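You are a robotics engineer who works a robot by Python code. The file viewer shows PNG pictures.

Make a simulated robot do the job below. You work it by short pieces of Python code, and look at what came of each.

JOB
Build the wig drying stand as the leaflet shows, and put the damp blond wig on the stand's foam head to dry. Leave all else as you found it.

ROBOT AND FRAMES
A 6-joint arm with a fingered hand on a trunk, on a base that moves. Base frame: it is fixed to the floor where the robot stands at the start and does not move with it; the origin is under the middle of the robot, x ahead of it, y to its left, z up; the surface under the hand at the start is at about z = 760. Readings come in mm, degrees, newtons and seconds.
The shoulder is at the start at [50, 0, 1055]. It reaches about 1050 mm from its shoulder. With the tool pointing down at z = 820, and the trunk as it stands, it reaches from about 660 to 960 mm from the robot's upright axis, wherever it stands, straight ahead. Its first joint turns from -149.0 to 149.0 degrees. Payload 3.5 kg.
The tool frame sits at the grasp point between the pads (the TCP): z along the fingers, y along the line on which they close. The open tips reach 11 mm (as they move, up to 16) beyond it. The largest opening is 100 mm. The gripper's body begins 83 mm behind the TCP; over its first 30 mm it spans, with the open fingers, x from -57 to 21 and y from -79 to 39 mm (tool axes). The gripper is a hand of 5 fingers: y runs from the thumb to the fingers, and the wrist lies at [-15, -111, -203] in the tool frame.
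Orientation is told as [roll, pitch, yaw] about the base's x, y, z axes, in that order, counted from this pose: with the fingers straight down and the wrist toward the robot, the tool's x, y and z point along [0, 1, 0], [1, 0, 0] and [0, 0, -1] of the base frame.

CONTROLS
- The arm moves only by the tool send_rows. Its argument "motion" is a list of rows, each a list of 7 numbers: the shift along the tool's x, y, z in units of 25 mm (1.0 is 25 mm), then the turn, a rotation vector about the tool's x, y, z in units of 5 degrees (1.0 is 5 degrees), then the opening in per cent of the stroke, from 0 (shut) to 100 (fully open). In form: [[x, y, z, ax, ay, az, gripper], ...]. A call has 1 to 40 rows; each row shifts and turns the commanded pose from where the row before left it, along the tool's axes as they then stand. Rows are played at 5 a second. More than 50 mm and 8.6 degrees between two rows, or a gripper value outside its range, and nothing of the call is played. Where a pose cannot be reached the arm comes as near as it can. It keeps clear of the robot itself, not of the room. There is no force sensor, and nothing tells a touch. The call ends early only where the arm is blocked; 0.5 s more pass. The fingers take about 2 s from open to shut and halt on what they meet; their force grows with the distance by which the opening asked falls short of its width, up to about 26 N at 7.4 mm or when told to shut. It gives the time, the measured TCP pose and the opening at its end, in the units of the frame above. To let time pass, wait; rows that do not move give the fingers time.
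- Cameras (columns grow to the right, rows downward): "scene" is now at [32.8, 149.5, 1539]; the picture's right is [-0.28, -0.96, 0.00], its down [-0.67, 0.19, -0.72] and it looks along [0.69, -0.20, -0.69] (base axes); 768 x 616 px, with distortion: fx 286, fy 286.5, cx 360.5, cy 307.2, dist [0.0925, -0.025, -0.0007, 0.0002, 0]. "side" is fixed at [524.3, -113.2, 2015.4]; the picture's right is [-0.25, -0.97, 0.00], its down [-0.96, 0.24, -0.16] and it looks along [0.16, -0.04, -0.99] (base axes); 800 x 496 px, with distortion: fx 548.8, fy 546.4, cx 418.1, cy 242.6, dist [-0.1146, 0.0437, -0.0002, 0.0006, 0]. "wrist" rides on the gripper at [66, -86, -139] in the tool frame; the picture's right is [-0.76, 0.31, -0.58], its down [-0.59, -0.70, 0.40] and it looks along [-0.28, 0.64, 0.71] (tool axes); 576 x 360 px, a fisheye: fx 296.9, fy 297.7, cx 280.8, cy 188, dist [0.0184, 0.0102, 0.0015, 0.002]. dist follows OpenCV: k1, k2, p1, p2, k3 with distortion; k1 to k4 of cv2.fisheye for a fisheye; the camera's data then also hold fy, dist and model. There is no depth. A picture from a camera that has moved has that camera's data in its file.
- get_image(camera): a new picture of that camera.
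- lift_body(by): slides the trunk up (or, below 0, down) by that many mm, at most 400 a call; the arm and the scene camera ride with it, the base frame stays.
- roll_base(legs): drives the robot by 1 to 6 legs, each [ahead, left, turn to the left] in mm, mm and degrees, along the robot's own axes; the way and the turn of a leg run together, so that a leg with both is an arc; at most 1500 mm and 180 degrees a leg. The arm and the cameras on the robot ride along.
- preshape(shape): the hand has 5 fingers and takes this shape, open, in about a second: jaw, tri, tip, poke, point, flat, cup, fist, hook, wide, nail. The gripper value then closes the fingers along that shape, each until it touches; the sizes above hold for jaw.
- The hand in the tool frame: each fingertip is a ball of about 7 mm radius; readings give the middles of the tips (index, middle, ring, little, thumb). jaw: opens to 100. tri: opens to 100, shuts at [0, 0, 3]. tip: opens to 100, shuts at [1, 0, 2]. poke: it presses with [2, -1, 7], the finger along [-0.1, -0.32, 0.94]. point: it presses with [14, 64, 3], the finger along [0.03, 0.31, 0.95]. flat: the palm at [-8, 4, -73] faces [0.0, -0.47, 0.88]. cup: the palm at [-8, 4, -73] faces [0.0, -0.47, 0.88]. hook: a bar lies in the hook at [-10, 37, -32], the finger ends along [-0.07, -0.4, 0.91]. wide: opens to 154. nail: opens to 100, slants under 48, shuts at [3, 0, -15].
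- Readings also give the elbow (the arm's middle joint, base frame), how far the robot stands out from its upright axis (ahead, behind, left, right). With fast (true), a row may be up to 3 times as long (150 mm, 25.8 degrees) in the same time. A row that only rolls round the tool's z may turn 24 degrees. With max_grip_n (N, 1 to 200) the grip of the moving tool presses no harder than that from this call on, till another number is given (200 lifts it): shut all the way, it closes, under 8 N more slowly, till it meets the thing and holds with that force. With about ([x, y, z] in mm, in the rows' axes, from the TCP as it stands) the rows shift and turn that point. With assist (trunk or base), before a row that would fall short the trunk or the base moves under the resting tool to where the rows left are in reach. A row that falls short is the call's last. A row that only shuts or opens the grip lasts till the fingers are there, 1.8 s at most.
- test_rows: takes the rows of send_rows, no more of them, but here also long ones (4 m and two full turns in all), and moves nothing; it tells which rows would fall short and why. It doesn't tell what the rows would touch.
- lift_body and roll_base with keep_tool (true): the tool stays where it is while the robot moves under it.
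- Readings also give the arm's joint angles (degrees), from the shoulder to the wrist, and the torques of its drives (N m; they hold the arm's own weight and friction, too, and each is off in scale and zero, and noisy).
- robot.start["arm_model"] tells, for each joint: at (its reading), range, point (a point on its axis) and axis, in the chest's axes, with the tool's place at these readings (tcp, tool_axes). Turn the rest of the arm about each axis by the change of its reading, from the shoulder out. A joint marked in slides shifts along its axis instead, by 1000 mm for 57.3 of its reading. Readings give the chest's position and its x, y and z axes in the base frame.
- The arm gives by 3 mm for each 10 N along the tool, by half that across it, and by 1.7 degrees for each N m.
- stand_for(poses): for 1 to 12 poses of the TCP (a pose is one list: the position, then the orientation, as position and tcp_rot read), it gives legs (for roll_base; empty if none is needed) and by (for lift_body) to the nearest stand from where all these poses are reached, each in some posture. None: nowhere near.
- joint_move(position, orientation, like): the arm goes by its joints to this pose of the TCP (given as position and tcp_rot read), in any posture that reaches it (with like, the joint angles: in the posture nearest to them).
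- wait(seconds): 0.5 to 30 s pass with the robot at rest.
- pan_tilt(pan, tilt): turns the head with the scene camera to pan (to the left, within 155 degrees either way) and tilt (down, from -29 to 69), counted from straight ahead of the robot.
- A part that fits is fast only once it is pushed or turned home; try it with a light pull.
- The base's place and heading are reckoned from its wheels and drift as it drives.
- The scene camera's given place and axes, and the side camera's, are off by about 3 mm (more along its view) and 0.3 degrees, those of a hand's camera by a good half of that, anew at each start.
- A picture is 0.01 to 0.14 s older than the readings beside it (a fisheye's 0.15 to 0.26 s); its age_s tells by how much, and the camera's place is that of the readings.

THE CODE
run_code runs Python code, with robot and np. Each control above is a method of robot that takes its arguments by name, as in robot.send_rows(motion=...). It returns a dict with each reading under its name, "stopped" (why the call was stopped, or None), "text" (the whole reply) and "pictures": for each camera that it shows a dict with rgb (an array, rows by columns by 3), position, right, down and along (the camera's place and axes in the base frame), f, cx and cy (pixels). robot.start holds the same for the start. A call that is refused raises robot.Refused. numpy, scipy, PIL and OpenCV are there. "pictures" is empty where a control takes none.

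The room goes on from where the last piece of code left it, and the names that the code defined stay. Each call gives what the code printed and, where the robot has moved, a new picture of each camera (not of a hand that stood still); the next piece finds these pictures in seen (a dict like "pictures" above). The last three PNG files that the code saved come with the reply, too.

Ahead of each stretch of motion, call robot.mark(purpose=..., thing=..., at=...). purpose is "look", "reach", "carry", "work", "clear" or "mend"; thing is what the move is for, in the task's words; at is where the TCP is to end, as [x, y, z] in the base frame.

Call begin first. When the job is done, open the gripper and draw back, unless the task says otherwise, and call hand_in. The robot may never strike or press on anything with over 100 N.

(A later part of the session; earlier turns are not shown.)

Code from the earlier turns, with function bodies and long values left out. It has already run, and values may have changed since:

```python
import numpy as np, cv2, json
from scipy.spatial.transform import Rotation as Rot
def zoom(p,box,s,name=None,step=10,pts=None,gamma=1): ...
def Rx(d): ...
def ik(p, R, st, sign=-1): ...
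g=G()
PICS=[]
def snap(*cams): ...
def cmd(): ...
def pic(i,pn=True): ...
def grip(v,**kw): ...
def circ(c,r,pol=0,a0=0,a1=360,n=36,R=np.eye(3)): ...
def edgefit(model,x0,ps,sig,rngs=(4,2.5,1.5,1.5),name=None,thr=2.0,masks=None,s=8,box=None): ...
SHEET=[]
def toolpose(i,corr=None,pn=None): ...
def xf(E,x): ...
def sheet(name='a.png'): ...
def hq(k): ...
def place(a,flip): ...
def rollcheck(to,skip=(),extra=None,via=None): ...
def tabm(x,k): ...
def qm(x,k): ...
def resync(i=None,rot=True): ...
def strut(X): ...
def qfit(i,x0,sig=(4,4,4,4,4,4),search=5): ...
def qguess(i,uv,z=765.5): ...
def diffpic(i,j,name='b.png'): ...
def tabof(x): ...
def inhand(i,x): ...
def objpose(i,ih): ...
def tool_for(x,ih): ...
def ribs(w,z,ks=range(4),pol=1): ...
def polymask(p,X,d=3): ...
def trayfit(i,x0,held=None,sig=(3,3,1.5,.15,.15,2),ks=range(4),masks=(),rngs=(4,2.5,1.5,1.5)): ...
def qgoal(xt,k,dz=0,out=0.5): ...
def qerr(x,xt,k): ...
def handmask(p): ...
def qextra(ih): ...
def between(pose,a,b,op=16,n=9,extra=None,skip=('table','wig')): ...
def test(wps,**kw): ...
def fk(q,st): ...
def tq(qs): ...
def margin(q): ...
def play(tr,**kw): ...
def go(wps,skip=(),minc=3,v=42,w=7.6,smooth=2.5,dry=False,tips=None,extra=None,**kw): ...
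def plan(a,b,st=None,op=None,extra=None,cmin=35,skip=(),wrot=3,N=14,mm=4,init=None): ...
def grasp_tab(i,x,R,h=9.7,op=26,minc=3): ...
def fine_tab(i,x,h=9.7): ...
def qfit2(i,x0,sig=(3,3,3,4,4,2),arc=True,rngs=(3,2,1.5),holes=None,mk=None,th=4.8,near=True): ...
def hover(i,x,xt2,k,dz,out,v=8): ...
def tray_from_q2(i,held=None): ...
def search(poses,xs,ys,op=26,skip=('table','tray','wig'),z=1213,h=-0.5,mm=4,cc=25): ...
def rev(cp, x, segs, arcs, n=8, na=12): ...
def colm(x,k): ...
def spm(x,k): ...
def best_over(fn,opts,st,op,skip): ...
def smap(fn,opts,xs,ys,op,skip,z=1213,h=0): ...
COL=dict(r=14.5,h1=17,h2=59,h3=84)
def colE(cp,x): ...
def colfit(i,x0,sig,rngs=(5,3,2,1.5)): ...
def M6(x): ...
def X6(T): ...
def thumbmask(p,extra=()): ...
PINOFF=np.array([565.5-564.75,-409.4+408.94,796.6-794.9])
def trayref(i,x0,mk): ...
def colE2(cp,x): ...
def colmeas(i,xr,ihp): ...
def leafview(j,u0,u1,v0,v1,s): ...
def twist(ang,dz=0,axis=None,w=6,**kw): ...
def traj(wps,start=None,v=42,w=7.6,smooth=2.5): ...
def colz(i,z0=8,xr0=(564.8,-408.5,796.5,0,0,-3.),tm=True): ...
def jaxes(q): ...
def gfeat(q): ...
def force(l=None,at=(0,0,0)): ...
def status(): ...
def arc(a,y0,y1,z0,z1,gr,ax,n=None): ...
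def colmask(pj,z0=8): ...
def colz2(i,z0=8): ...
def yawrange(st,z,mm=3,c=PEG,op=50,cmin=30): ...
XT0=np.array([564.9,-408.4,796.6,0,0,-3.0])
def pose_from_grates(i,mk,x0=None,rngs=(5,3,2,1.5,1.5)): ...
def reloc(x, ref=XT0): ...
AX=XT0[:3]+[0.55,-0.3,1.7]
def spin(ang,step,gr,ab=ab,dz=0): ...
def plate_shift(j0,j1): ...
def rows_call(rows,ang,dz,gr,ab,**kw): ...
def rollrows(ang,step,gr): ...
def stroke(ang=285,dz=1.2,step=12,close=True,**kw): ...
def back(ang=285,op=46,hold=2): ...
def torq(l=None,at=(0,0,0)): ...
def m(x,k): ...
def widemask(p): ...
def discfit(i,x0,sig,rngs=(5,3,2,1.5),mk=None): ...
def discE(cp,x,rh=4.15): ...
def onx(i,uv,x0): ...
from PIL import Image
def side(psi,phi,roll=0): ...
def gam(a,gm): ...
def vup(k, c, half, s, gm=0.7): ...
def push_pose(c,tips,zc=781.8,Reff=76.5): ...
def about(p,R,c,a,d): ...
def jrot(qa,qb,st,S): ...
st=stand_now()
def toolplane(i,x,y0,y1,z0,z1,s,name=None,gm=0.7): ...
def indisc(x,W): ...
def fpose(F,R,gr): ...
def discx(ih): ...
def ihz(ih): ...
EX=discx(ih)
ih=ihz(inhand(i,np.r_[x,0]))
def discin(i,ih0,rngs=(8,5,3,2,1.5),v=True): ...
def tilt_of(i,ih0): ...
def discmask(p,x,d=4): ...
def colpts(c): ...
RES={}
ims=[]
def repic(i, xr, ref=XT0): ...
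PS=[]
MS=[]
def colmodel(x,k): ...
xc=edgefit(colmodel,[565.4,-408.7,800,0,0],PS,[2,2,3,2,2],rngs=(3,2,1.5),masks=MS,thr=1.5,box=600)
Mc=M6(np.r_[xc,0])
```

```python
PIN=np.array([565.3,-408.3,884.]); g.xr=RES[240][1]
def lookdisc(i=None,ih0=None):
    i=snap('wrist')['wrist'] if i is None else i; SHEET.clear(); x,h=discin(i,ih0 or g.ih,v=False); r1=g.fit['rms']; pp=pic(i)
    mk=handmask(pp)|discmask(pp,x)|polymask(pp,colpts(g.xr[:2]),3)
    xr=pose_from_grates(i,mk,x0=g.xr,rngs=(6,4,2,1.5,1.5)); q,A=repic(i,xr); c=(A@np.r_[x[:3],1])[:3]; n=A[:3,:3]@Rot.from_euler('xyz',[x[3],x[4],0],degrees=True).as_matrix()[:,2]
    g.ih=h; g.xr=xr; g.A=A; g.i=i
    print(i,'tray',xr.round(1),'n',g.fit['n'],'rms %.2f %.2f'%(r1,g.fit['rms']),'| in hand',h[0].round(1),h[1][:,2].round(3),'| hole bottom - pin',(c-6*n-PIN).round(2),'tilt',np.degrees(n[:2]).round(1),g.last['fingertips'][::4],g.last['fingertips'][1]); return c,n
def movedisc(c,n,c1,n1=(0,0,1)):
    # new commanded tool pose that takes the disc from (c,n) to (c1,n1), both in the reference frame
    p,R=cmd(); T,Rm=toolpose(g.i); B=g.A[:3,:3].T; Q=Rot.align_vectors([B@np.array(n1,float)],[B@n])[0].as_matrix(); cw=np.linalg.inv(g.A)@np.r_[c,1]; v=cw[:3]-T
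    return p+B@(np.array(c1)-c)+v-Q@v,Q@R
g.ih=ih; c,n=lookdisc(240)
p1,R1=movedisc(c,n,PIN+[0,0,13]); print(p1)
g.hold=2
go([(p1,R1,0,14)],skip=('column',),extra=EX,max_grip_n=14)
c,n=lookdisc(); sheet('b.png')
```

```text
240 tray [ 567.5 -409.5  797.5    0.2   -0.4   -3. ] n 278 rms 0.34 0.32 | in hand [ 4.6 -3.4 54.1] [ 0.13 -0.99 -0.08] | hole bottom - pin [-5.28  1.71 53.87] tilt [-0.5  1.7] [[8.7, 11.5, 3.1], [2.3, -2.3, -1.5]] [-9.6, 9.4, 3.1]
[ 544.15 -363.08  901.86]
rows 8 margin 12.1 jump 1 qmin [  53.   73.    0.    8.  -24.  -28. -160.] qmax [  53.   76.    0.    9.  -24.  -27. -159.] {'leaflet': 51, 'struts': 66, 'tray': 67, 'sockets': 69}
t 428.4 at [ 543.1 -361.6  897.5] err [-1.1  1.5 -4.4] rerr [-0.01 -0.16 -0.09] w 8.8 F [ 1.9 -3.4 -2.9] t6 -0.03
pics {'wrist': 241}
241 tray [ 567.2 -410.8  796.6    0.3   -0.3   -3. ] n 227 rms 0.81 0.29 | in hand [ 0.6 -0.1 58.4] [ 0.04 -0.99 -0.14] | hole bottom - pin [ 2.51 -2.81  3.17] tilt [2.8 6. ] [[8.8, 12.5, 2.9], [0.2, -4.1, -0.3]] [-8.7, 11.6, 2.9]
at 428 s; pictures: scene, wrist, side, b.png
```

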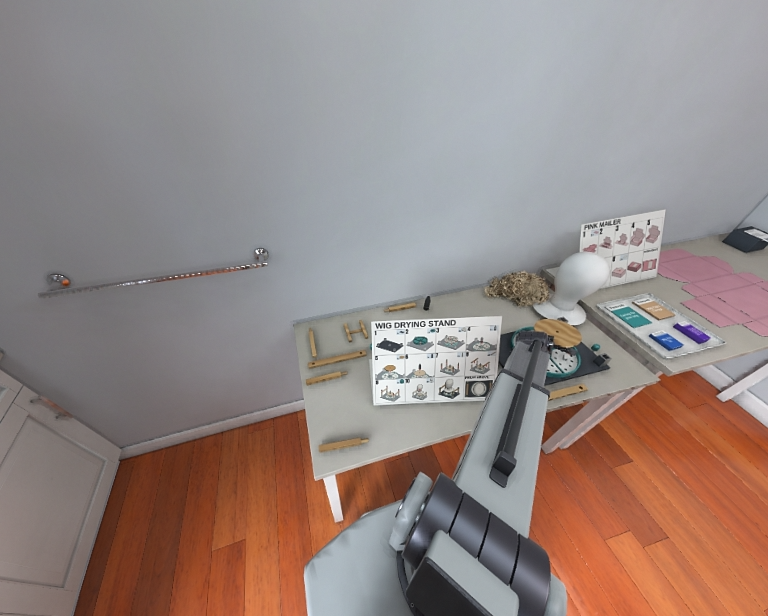

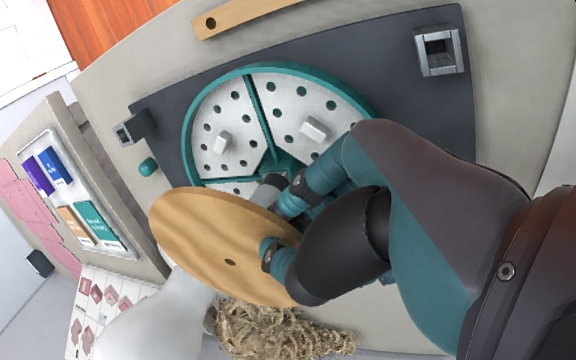

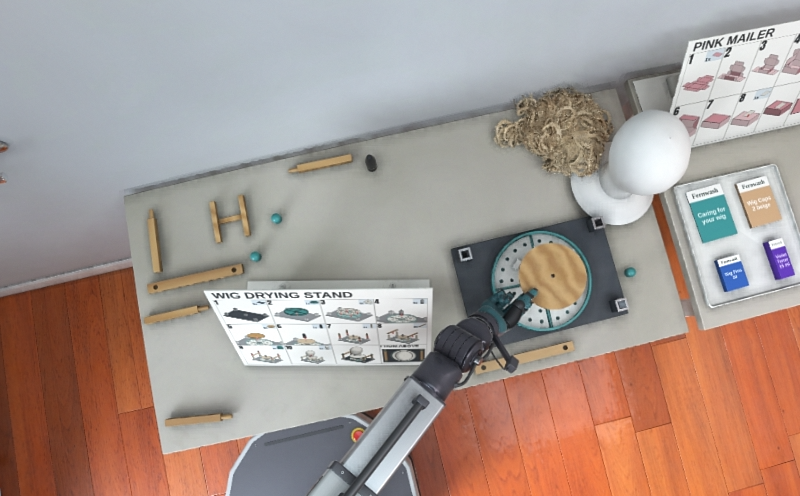

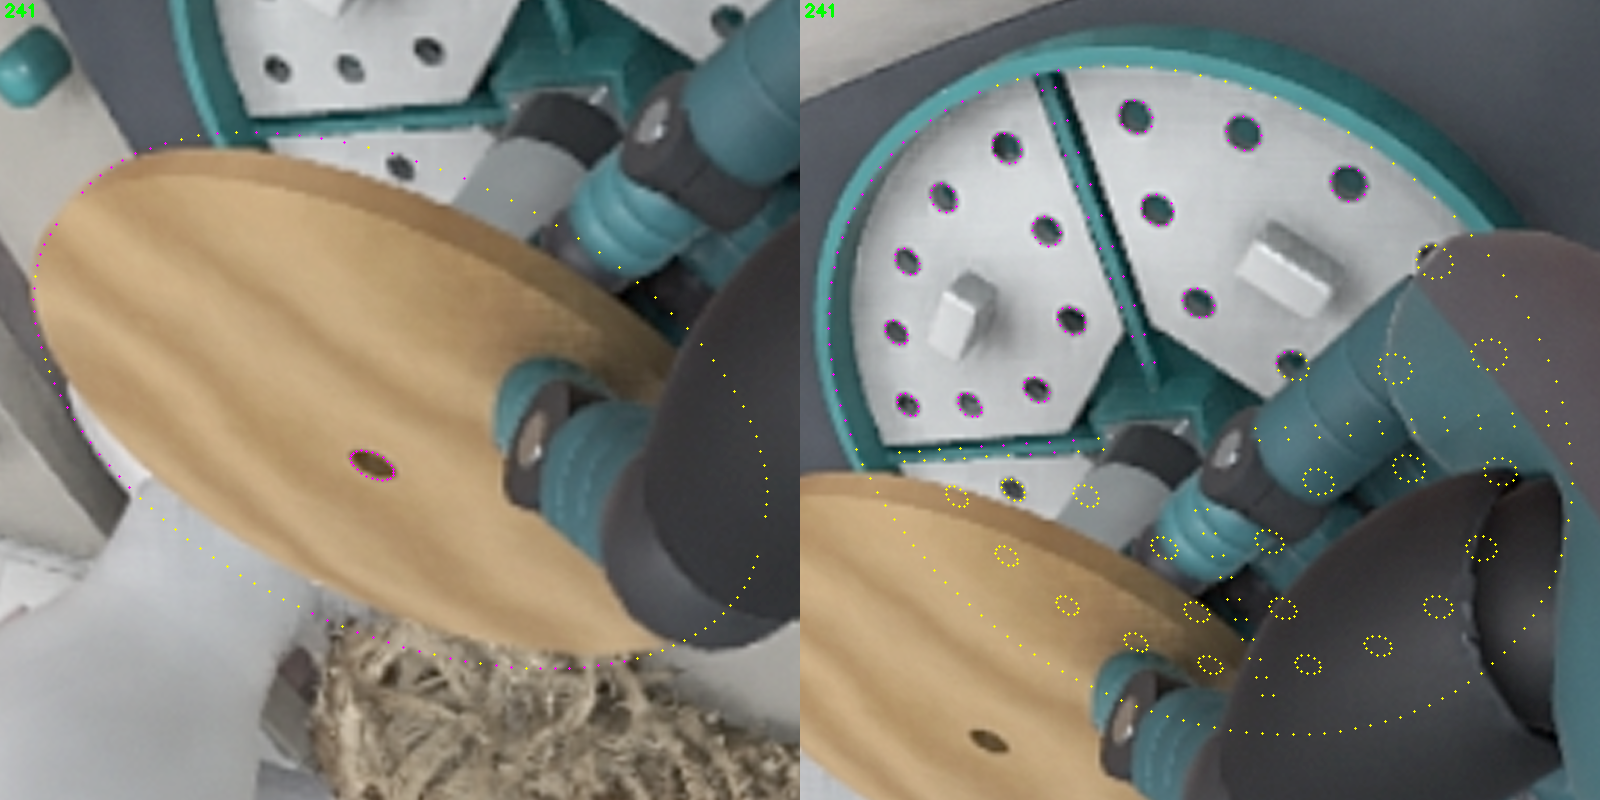

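```python
def discbest(i,ih0,pitches=(0,-5,-10,5),v=True):
    best=None
    for a in pitches:
        Q=Rx(a) if a else np.eye(3); h0=(Q@(ih0[0]-[0,0,2])+[0,0,2],Q@ih0[1]); SHEET.clear(); x,h=discin(i,h0,v=False); sc=g.fit['rms']+0.01*(120-g.fit['n'])
        if best is None or sc<best[0]: best=(sc,h)
    return best[1]
h=discbest(241,ih); c,n=lookdisc(241,h); sheet('b.png'); T,R=toolpose(241); print(indisc(objpose(241,g.ih)[:3].tolist()+tilt_of(241,g.ih).tolist(),(T+np.array(g.last['fingertips'])@R.T)[[0,1,4]]))
```

```text
241 tray [ 567.2 -410.7  796.7    0.3   -0.3   -2.9] n 236 rms 0.35 0.28 | in hand [ 1.5 -1.1 55.5] [ 0.02 -1.   -0.04] | hole bottom - pin [ 0.2  -0.2   4.42] tilt [6.9 1.3] [[8.8, 12.5, 2.9], [0.2, -4.1, -0.3]] [-8.7, 11.6, 2.9]
[[ 16.4 126.4 -11.4]
 [ 16.  107.7 -10.8]
 [ 14.3 116.9   5.1]]
at 428 s; pictures: b.png
```

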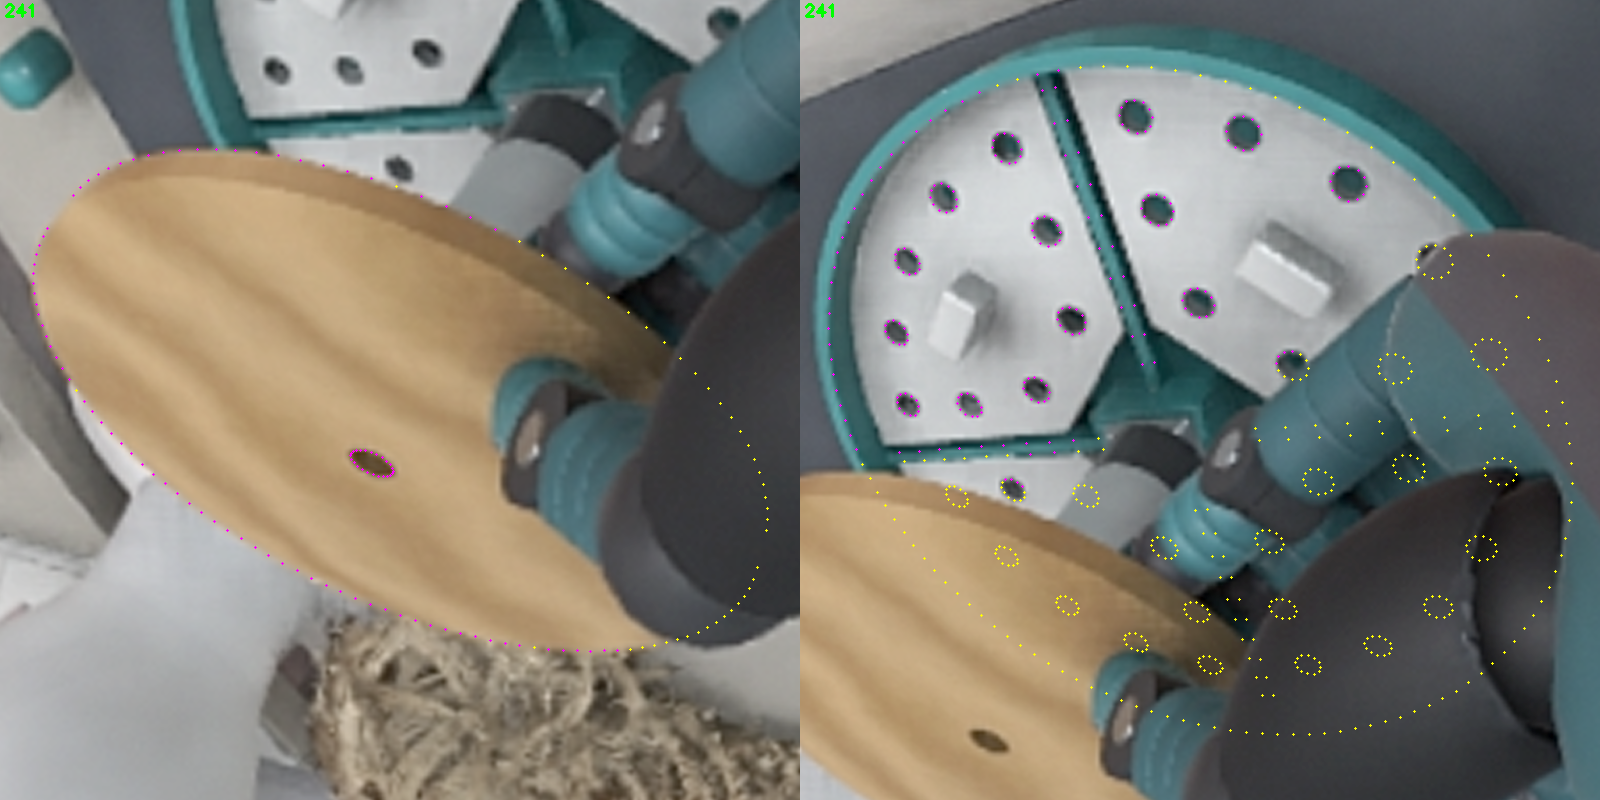

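```python
p1,R1=movedisc(c,n,PIN+[0,0,6+3.5]); print(p1, ik(p1,R1,st)[0].round(0))
g.hold=3
go([(p1,R1,0,6)],skip=('column',),extra=EX,w=3)
c,n=lookdisc(); sheet('b.png')
```

```text
[ 543.   -363.04  899.06] [  55.   72.    0.    9.  -14.  -22. -163.]
rows 8 margin 9.3 jump 3 qmin [  53.   72.    0.    9.  -23.  -27. -163.] qmax [  55.   73.    0.    9.  -15.  -22. -159.] {'leaflet': 52, 'struts': 70, 'tray': 64, 'sockets': 64}
t 430.1 at [ 541.9 -360.6  895.8] err [-1.1  2.4 -3.3] rerr [0.15 0.08 0.21] w 8.8 F [ 2.  -3.4 -2.8] t6 -0.01
pics {'wrist': 242}
242 tray [ 566.9 -410.1  796.9    0.3   -0.3   -3. ] n 265 rms 0.34 0.30 | in hand [ 1.9 -0.2 55. ] [ 0.04 -1.   -0.04] | hole bottom - pin [-0.13  0.71  3.3 ] tilt [-0.6 -0.8] [[8.8, 12.5, 2.9], [0.2, -4.1, -0.3]] [-7.5, 10.6, 3.6]
at 430 s; pictures: scene, wrist, side, b.png
```

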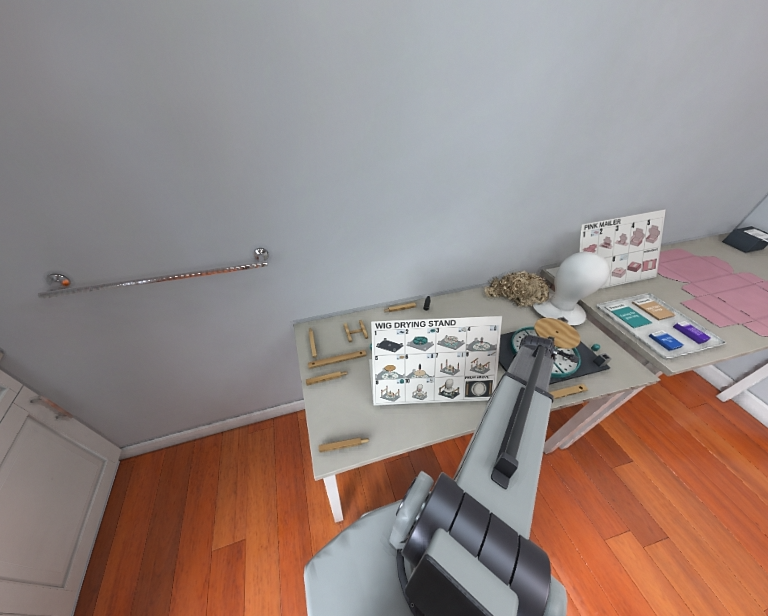

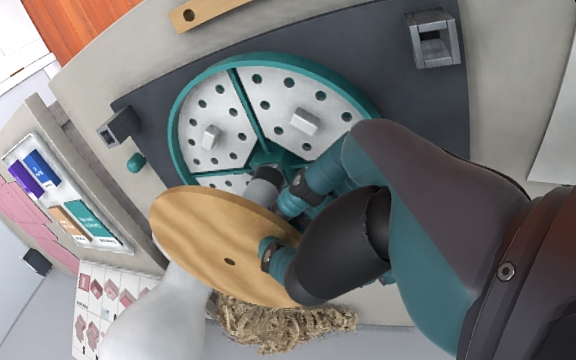

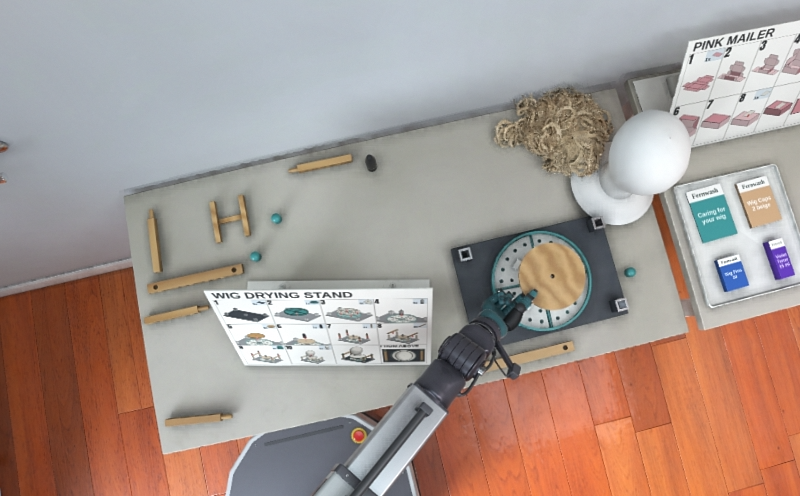

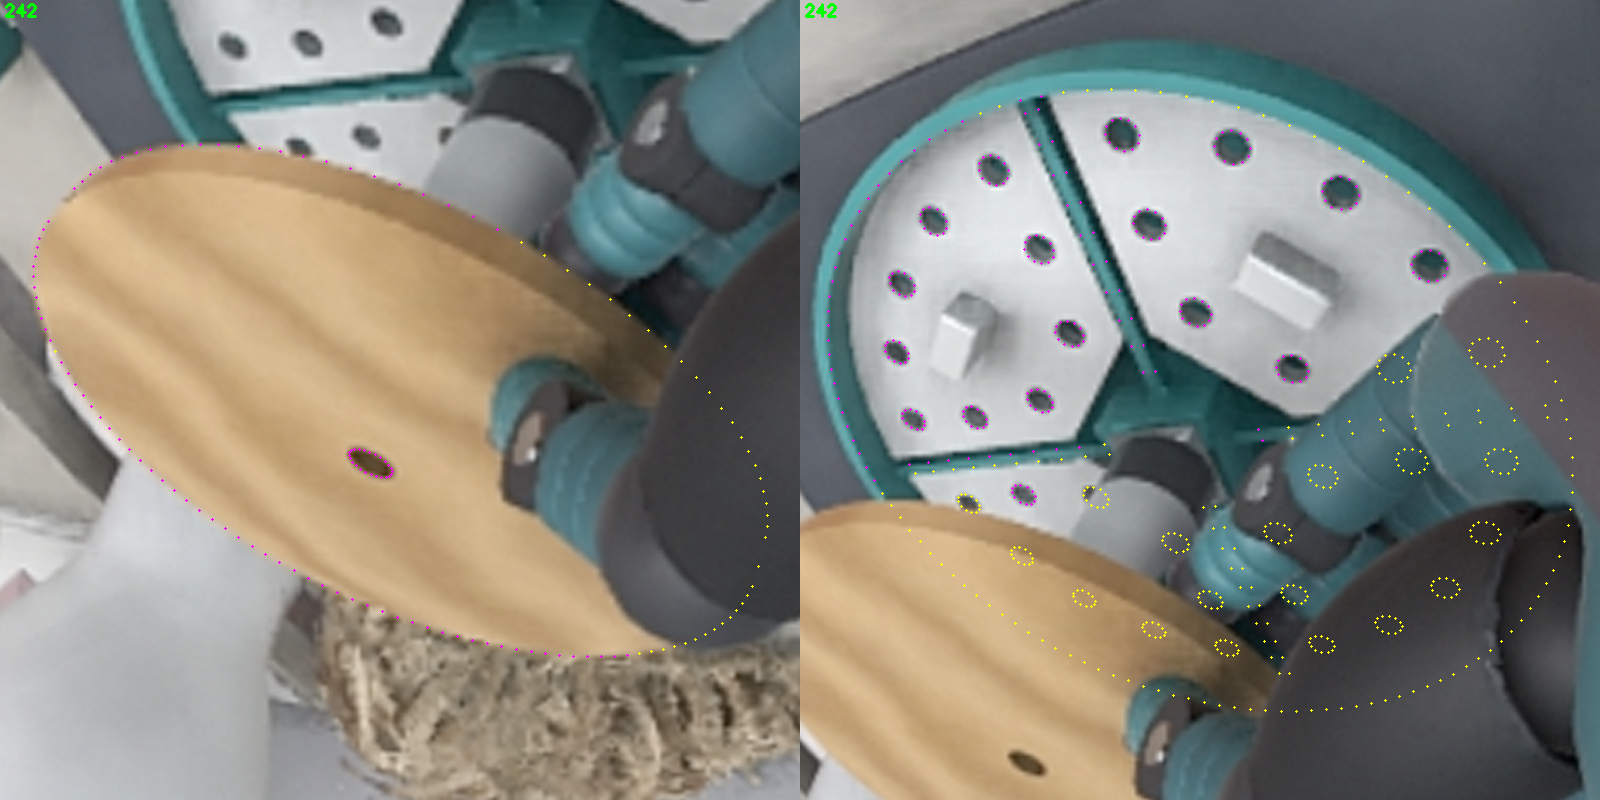

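```python
p1,R1=movedisc(c,n,PIN+[0,0,6+2]); p2=p1+[0,0,-9.5]
g.hold=2
go([(p1,R1,0,2),(p2,R1,0,3)],skip=('column',),extra=EX,w=3,smooth=1)
c,n=lookdisc(); sheet('b.png'); zoom(pic(g.i),(205,240,255,280),14,'a.png',10)
```

```text
rows 8 margin 10.0 jump 1 qmin [  54.   71.    0.    9.  -18.  -22. -162.] qmax [  54.   72.    0.    9.  -16.  -21. -160.] {'leaflet': 55, 'tray': 53, 'sockets': 54}
t 431.8 at [ 542.9 -361.6  883.9] err [-0.3  2.1 -3.9] rerr [ 0.4  -0.29 -0.08] w 8.7 F [ 3.1 -5.  -3.9] t6 0.0
pics {'wrist': 243}
243 tray [ 567.2 -409.   796.5    0.3   -0.4   -2.9] n 243 rms 0.41 0.30 | in hand [ 1.3 -0.3 54.2] [ 0.06 -1.   -0.03] | hole bottom - pin [ 0.52 -0.36 -7.65] tilt [-1.4 -1.2] [[8.8, 12.5, 2.9], [1.8, -5.3, -0.7]] [-7.5, 10.6, 3.6]
at 432 s; pictures: scene, wrist, side, b.png, a.png
```

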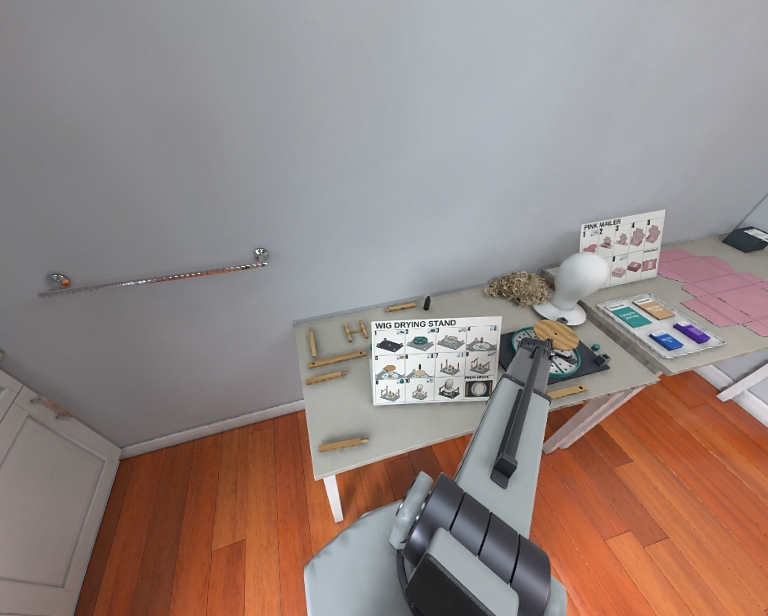

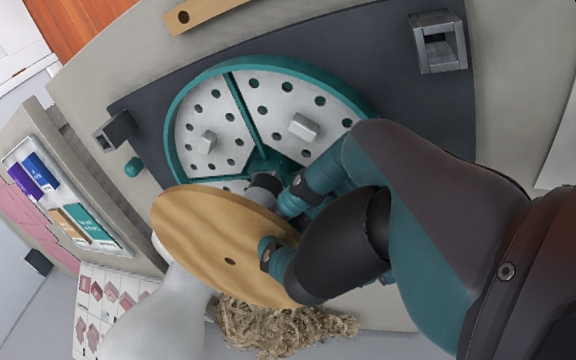

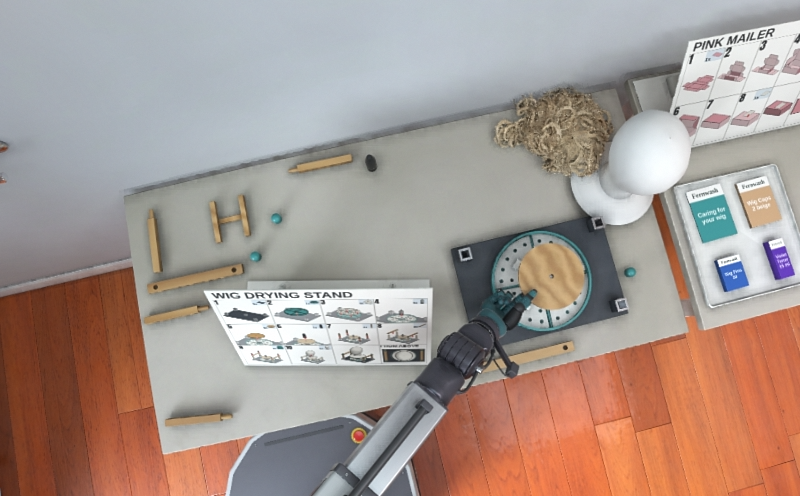

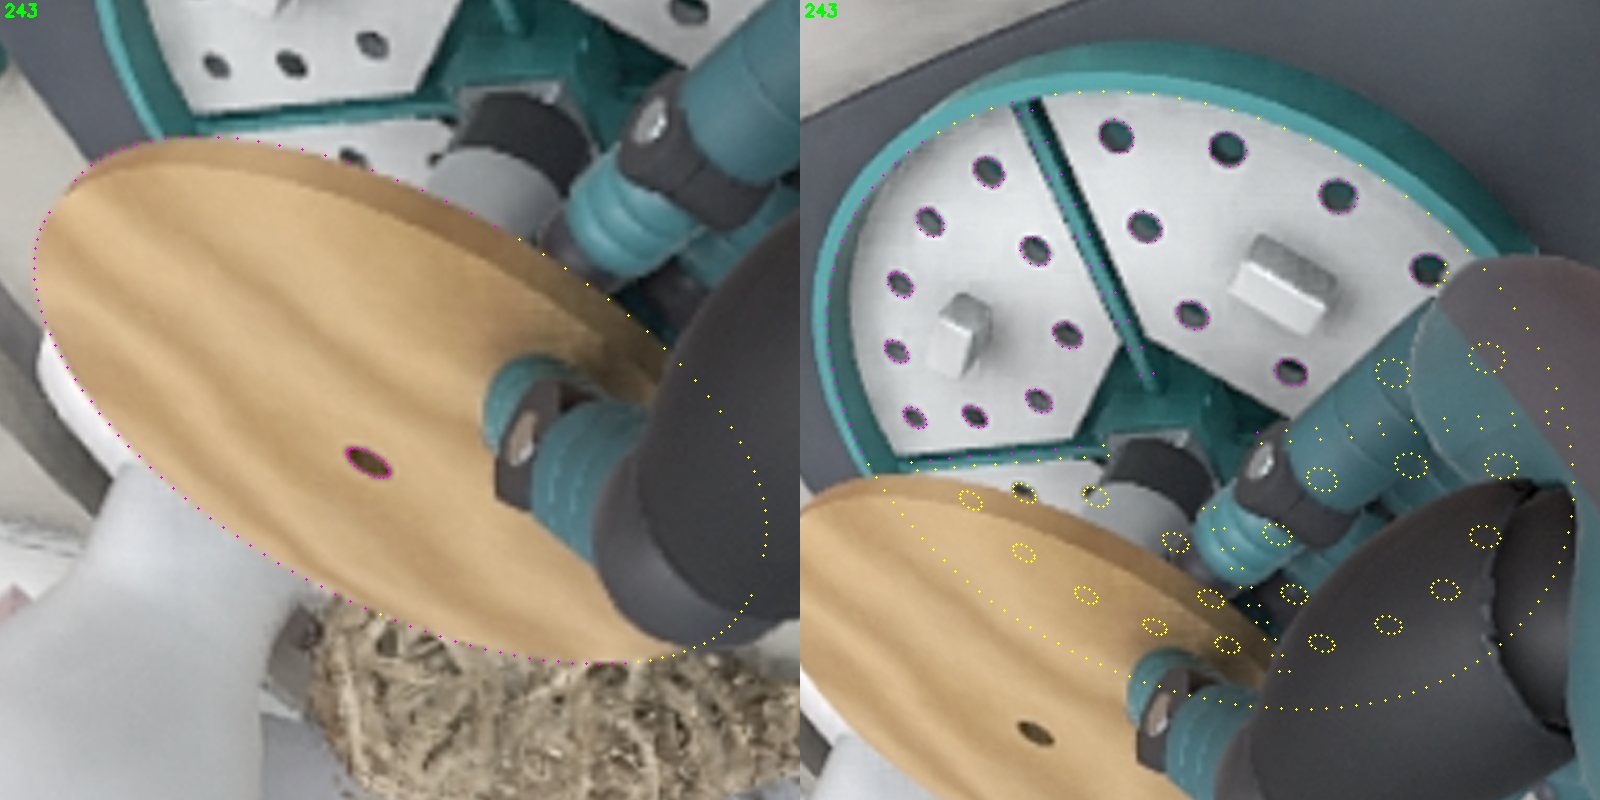

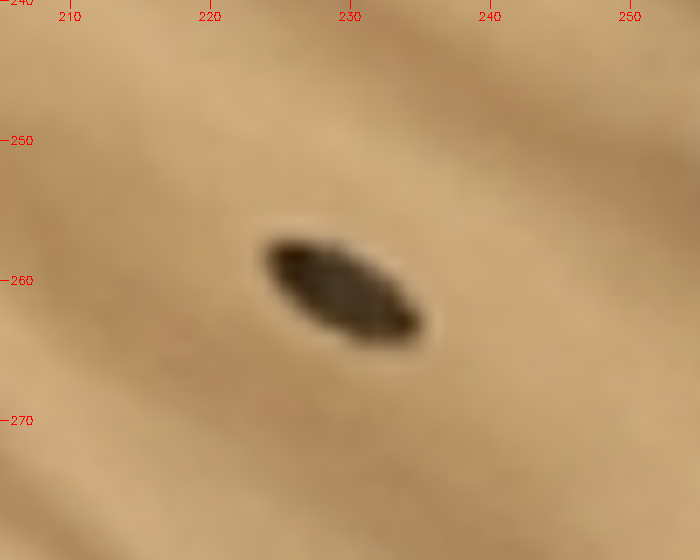

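```python
p1,R1=movedisc(c,n,np.r_[c[:2]-[0.1,-0.1],c[2]-9])
go([(p1,R1,0,3)],skip=('column',),extra=EX,w=3,smooth=1)
c,n=lookdisc(); sheet('b.png'); zoom(pic(g.i),(205,240,255,285),14,'a.png',10)
```

```text
rows 7 margin 11.9 jump 1 qmin [  54.   70.    0.    9.  -23.  -21. -160.] qmax [  54.   71.    0.    9.  -18.  -20. -157.] {'leaflet': 47, 'tray': 43, 'sockets': 45}
t 433.3 at [ 541.9 -361.9  873.9] err [-1.3  1.5 -4.5] rerr [ 0.38 -0.26  0.16] w 9.3 F [ 0.3  0.3 -1.2] t6 0.01
pics {'wrist': 244}
244 tray [ 568.3 -410.8  796.9    0.4   -0.3   -3.1] n 222 rms 0.57 0.30 | in hand [-0.7 -6.7 41. ] [ 0.05 -1.   -0.01] | hole bottom - pin [ -5.89  13.64 -10.97] tilt [ 0.8 -0.7] [[6.7, 11.8, 2.8], [1.1, -3.8, 0.6]] [-7.5, 10.6, 3.6]
at 433 s; pictures: scene, wrist, side, b.png, a.png
```

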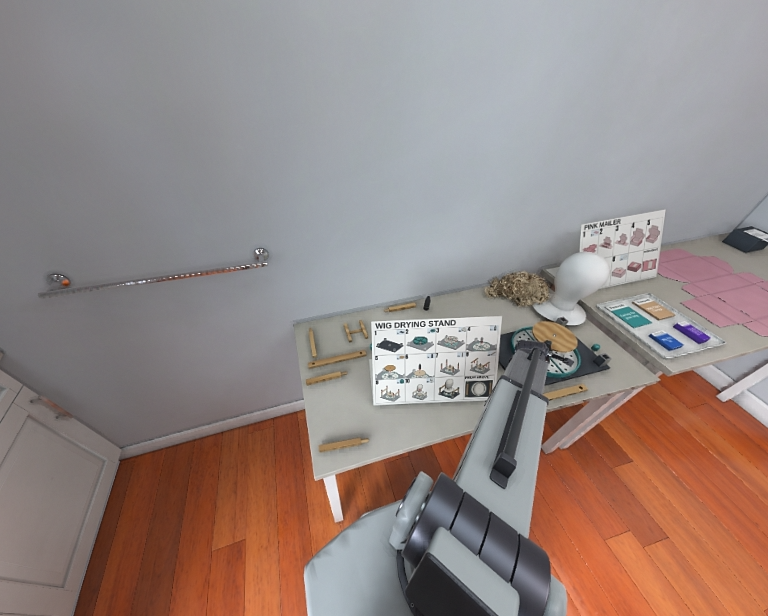

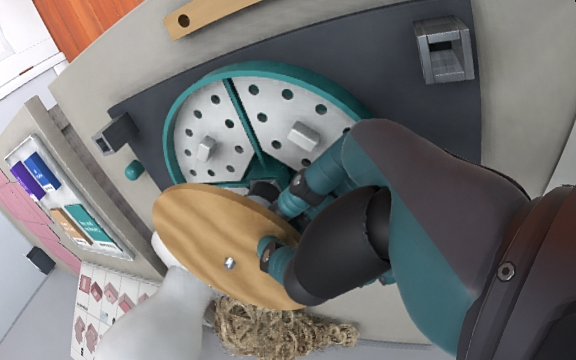

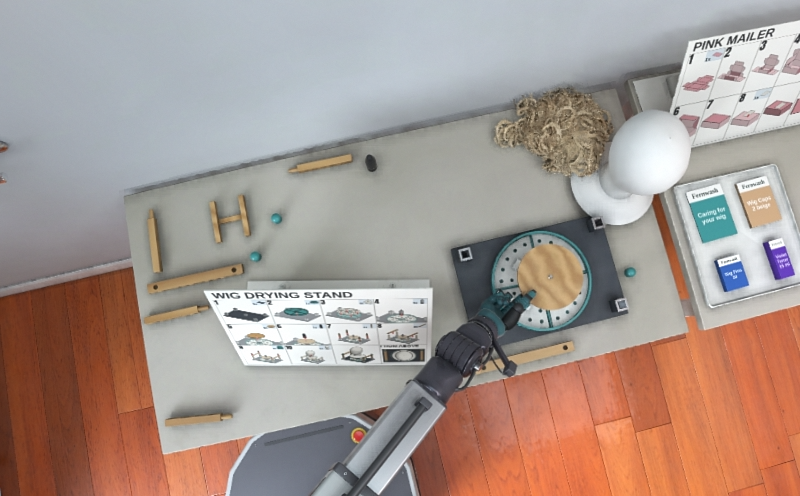

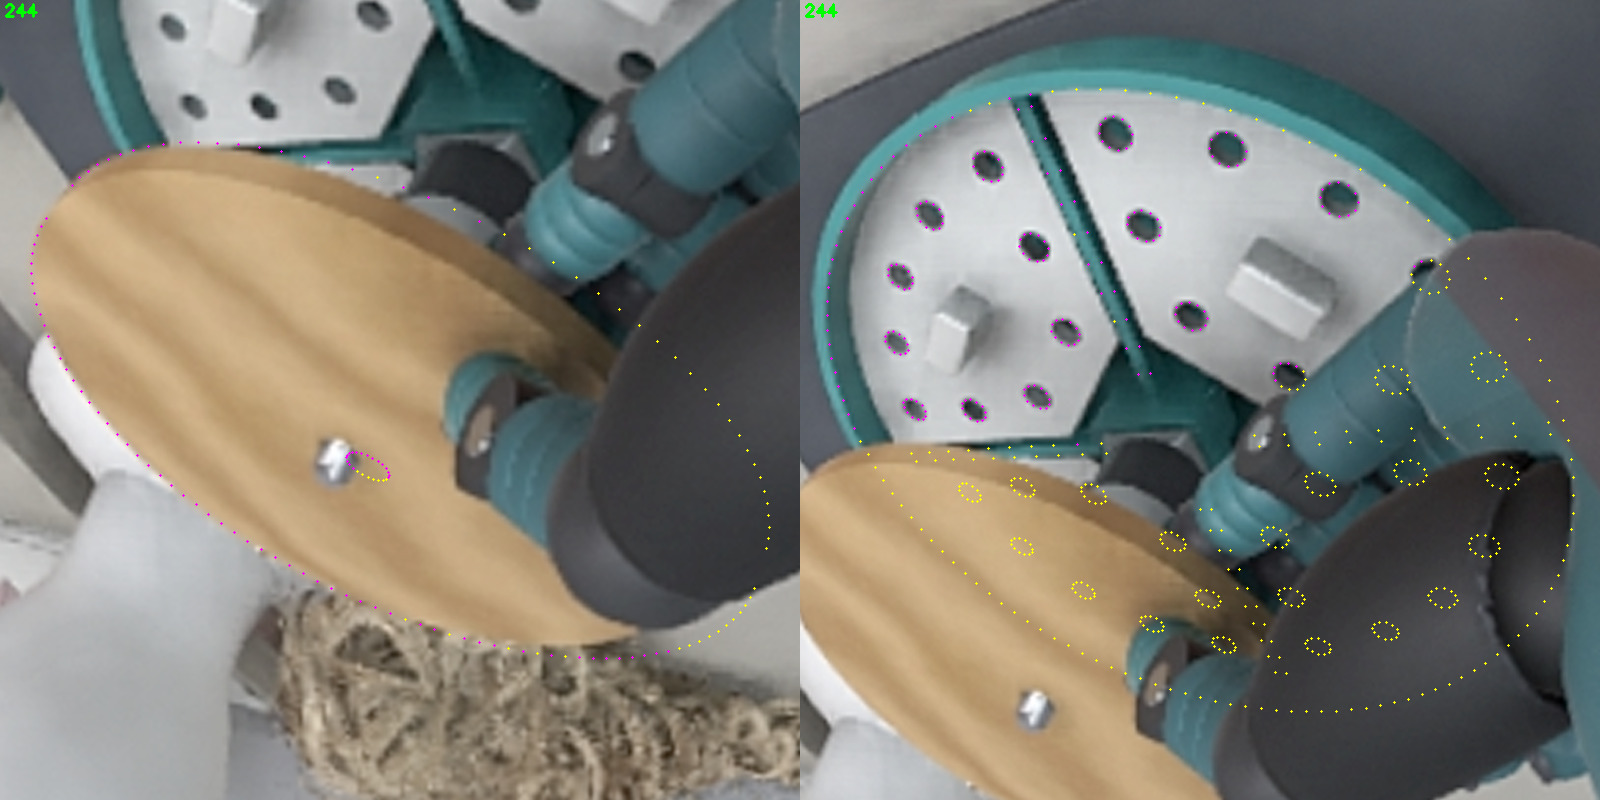

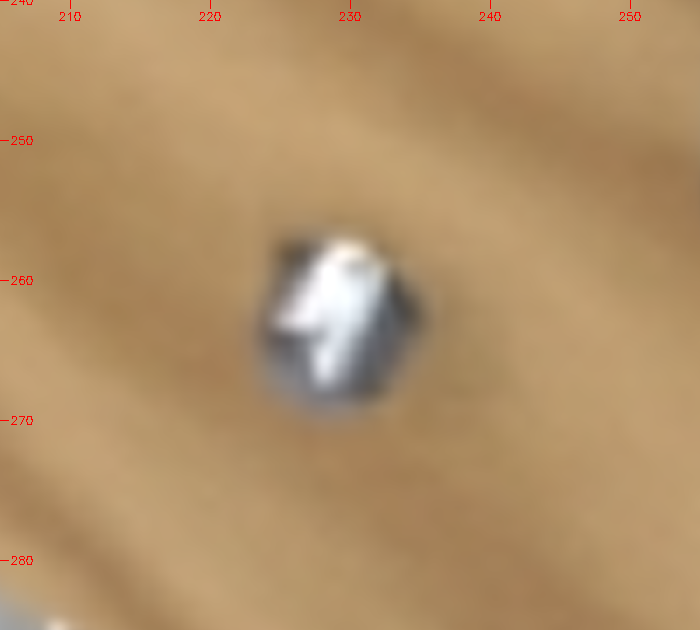

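```python
g.ih=ihz((np.array([1.3,-0.3,54.2]),np.c_[[0,0,1.],[1,0,0],np.array([0.06,-1,-0.03])/np.linalg.norm([0.06,-1,-0.03])]))
def discE(cp,x,rh=4.15):
    x=np.r_[x,0,0,0][:6]; E=circ((0,0,0),70,0,n=120); W=xf(E,x); n=(W[:,:3]-x[:3])/70; v=np.array(cp)-W[:,:3]; c=(n*v).sum(1)
    E[:,2]=-6*np.clip(c/2+.5,0,1); return xf(E,x)
_discin=discin
def discin(i,ih0,rngs=(4,3,2,1.5),v=True): return _discin(i,ih0,rngs,v)
c,n=lookdisc(244)
p,R=cmd(); go([(p+[0,0,-(c[2]-6-859.6)-0.3],R,0,2.5)],skip=('column',),extra=EX,smooth=1)
c,n=lookdisc(); sheet('b.png'); zoom(pic(g.i),(205,240,255,290),12,'a.png',10)
```

```text
244 tray [ 568.3 -410.8  797.     0.4   -0.3   -3.1] n 223 rms 0.42 0.30 | in hand [-0.2 -2.  51.8] [ 0.07 -1.   -0.03] | hole bottom - pin [ -1.41   3.79 -16.01] tilt [-0.3 -0.2] [[6.7, 11.8, 2.8], [1.1, -3.8, 0.6]] [-7.5, 10.6, 3.6]
rows 7 margin 15.3 jump 0 qmin [  54.   69.    0.    9.  -23.  -20. -157.] qmax [  54.   70.    0.   10.  -23.  -20. -156.] {'leaflet': 43, 'tray': 34, 'sockets': 38}
t 434.8 at [ 542.5 -362.1  866.2] err [-0.7  1.4 -3.5] rerr [ 0.31 -0.36 -0.04] w 9.4 F [ 1.7 -1.7 -1.7] t6 0.06
pics {'wrist': 245}
245 tray [ 567.2 -410.4  795.6    0.4   -0.4   -2.9] n 205 rms 0.49 0.29 | in hand [ 0.4 -0.9 51.5] [ 0.07 -1.   -0.03] | hole bottom - pin [ -0.41   3.18 -23.27] tilt [-0.6 -0.2] [[6.7, 11.8, 2.8], [1.1, -3.8, 0.6]] [-7.5, 10.6, 3.6]
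at 435 s; pictures: scene, wrist, side, b.png, a.png
```

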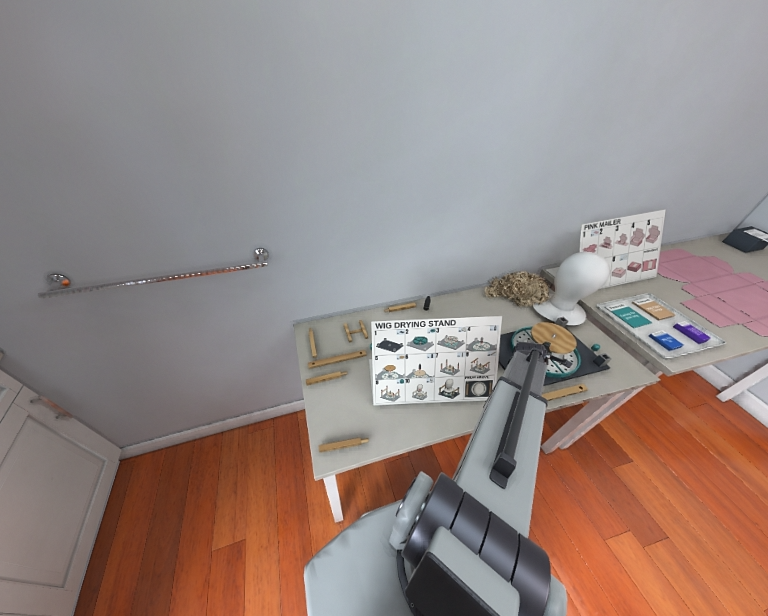

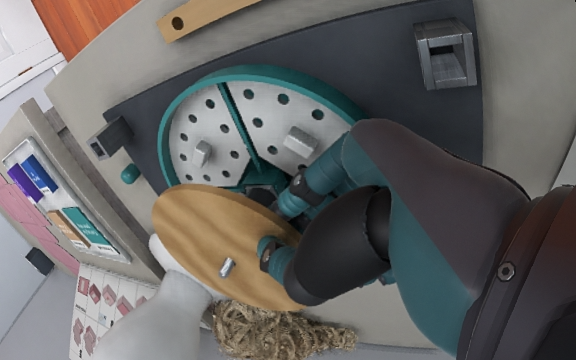

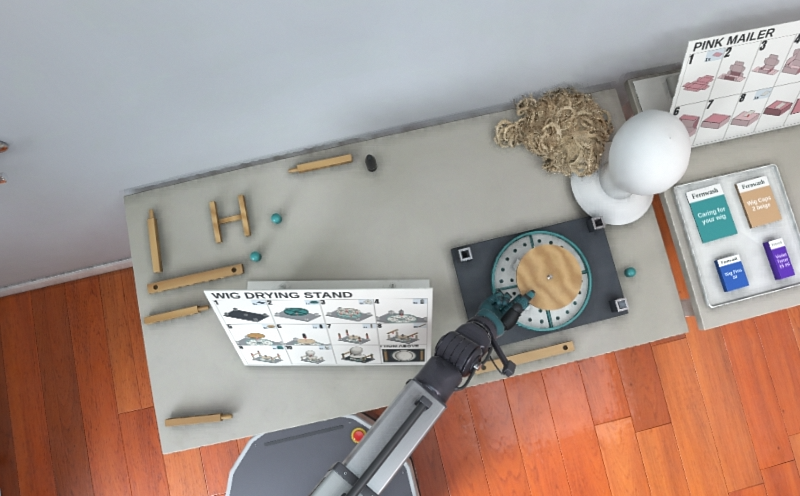

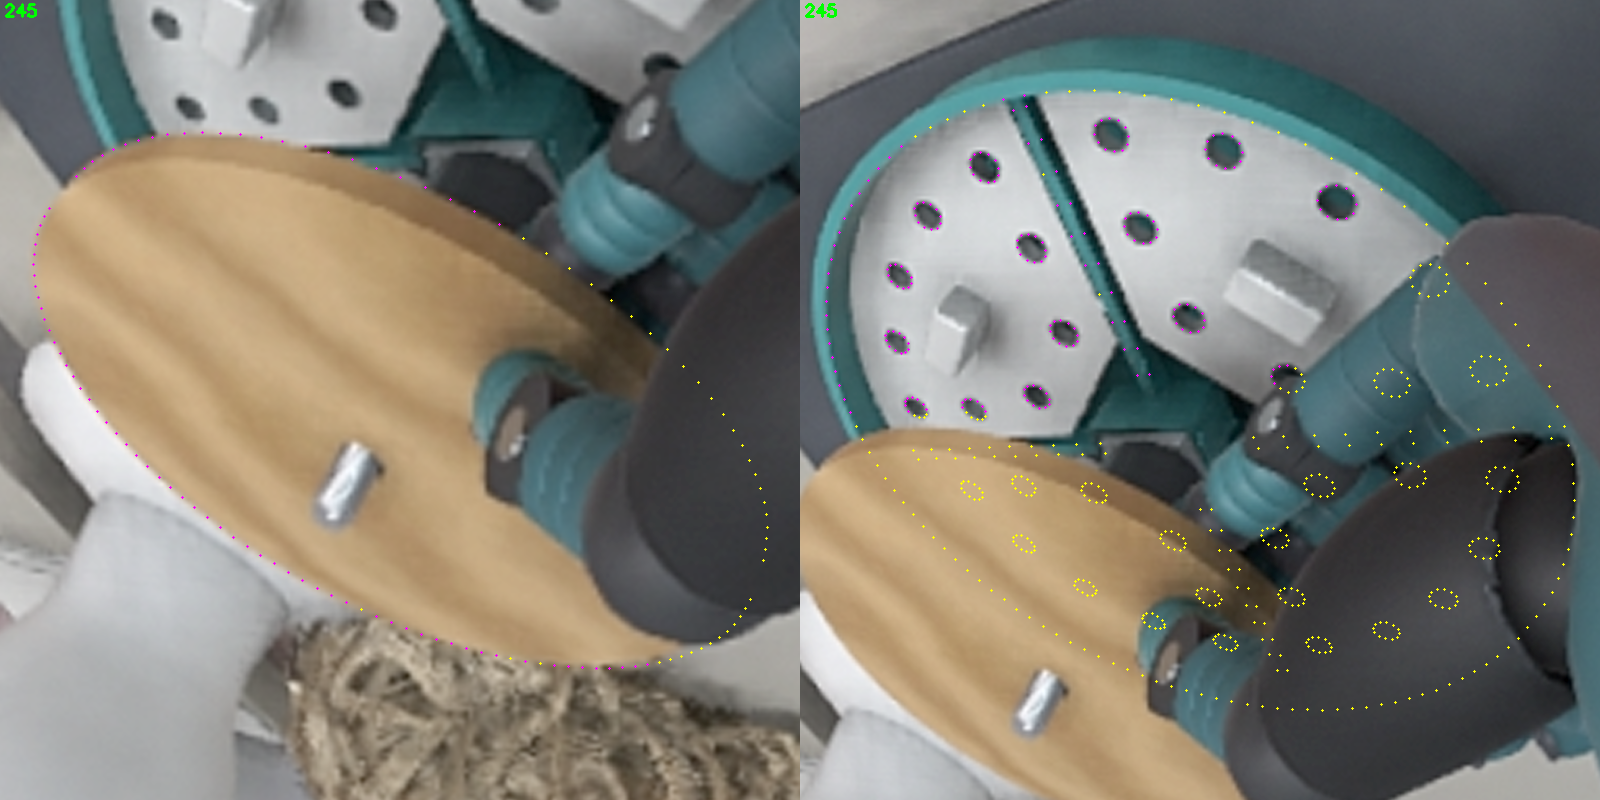

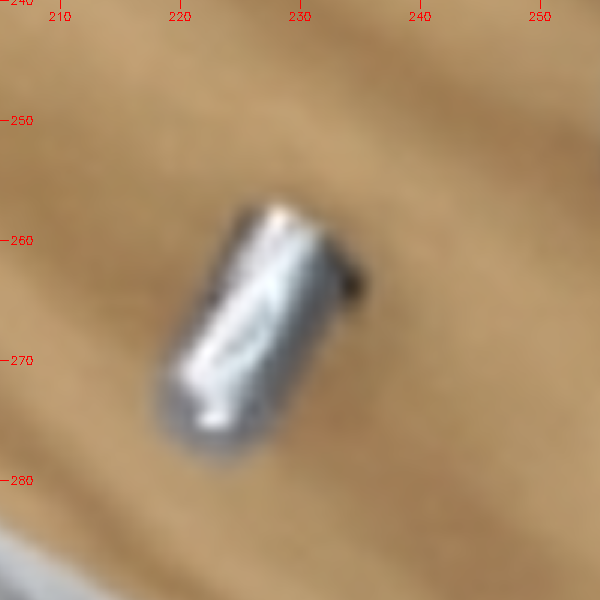

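```python
p,R=cmd(); u=R[:,2]*[1,1,0]; u/=np.linalg.norm(u)
go([(p+[0,0,-1.5],R,0,2)],skip=('column',),smooth=0.5)
robot.mark(purpose='clear',thing='wooden disc',at=list(p-u*40+[0,0,5]))
g.hold=1
grip(24,max_grip_n=200)
p,R=cmd()
g.hold=2
go([(p-u*36+[0,0,2],R,28,14)],skip=('column',))
g.hold=1
ids=snap('wrist','side'); i=ids['wrist']; pp=pic(i)
SHEET.clear(); xr=pose_from_grates(i,handmask(pp)|discmask(pp,[567,-410,866,0,0])|polymask(pp,colpts(g.xr[:2]),3),x0=g.xr,rngs=(6,4,2,1.5,1.5)); q,A=repic(i,xr); print(xr)
x=edgefit(lambda x,k:discE(q['position'],x),[565.3,-408.3,865.6,0,0],[q],[.7,.7,4,3,3],rngs=(5,3,2,1.5),box=800,masks=[handmask(pp)]); print(x,g.fit); sheet('b.png')
```

```text
rows 4 margin 16.1 jump 0 qmin [  54.   69.    0.   10.  -24.  -20. -156.] qmax [  54.   69.    0.   10.  -23.  -20. -156.] {'leaflet': 42, 'tray': 33, 'sockets': 37}
t 435.7 at [ 543.2 -361.8  864.7] err [-0.   1.7 -3.5] rerr [ 0.29 -0.26 -0.04] w 9.4 F [ 2.5 -4.1 -2.1] t6 0.03
t 437.2 at [ 543.2 -361.7  864.5] err [-0.   1.8 -3.7] rerr [ 0.31 -0.16  0.16] w 24.4 F [ 2.5 -4.  -2.8] t6 0.01
  tips [[8.1, 19.0, 3.8], [-7.8, 19.5, 4.0], [-23.3, -17.0, -43.8], [-32.2, -16.0, -52.8], [-0.3, -19.9, 2.6]]
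rows 8 margin 16.3 jump 1 qmin [  54.   68.    0.    8.  -26.  -20. -156.] qmax [  54.   69.    0.    9.  -24.  -19. -153.] {'table': 67, 'leaflet': 38, 'struts': 50, 'tray': 30, 'sockets': 24}
t 439.0 at [ 525.8 -330.2  867.1] err [-0.3  1.6 -3.1] rerr [ 0.32 -0.26 -0.04] w 27.9 F [ 3.6 -5.5 -4.2] t6 -0.0
pics {'wrist': 246, 'side': 247}
[ 568.86 -411.16  798.21    0.24   -0.2    -3.05]
[ 565.58 -408.55  865.47   -0.14    0.18] {'sd': array([0.21, 0.3 , 0.15, 0.07, 0.09]), 'n': 98, 'rms': 0.3269367340341099}
at 439 s; pictures: scene, wrist, side, b.png
```

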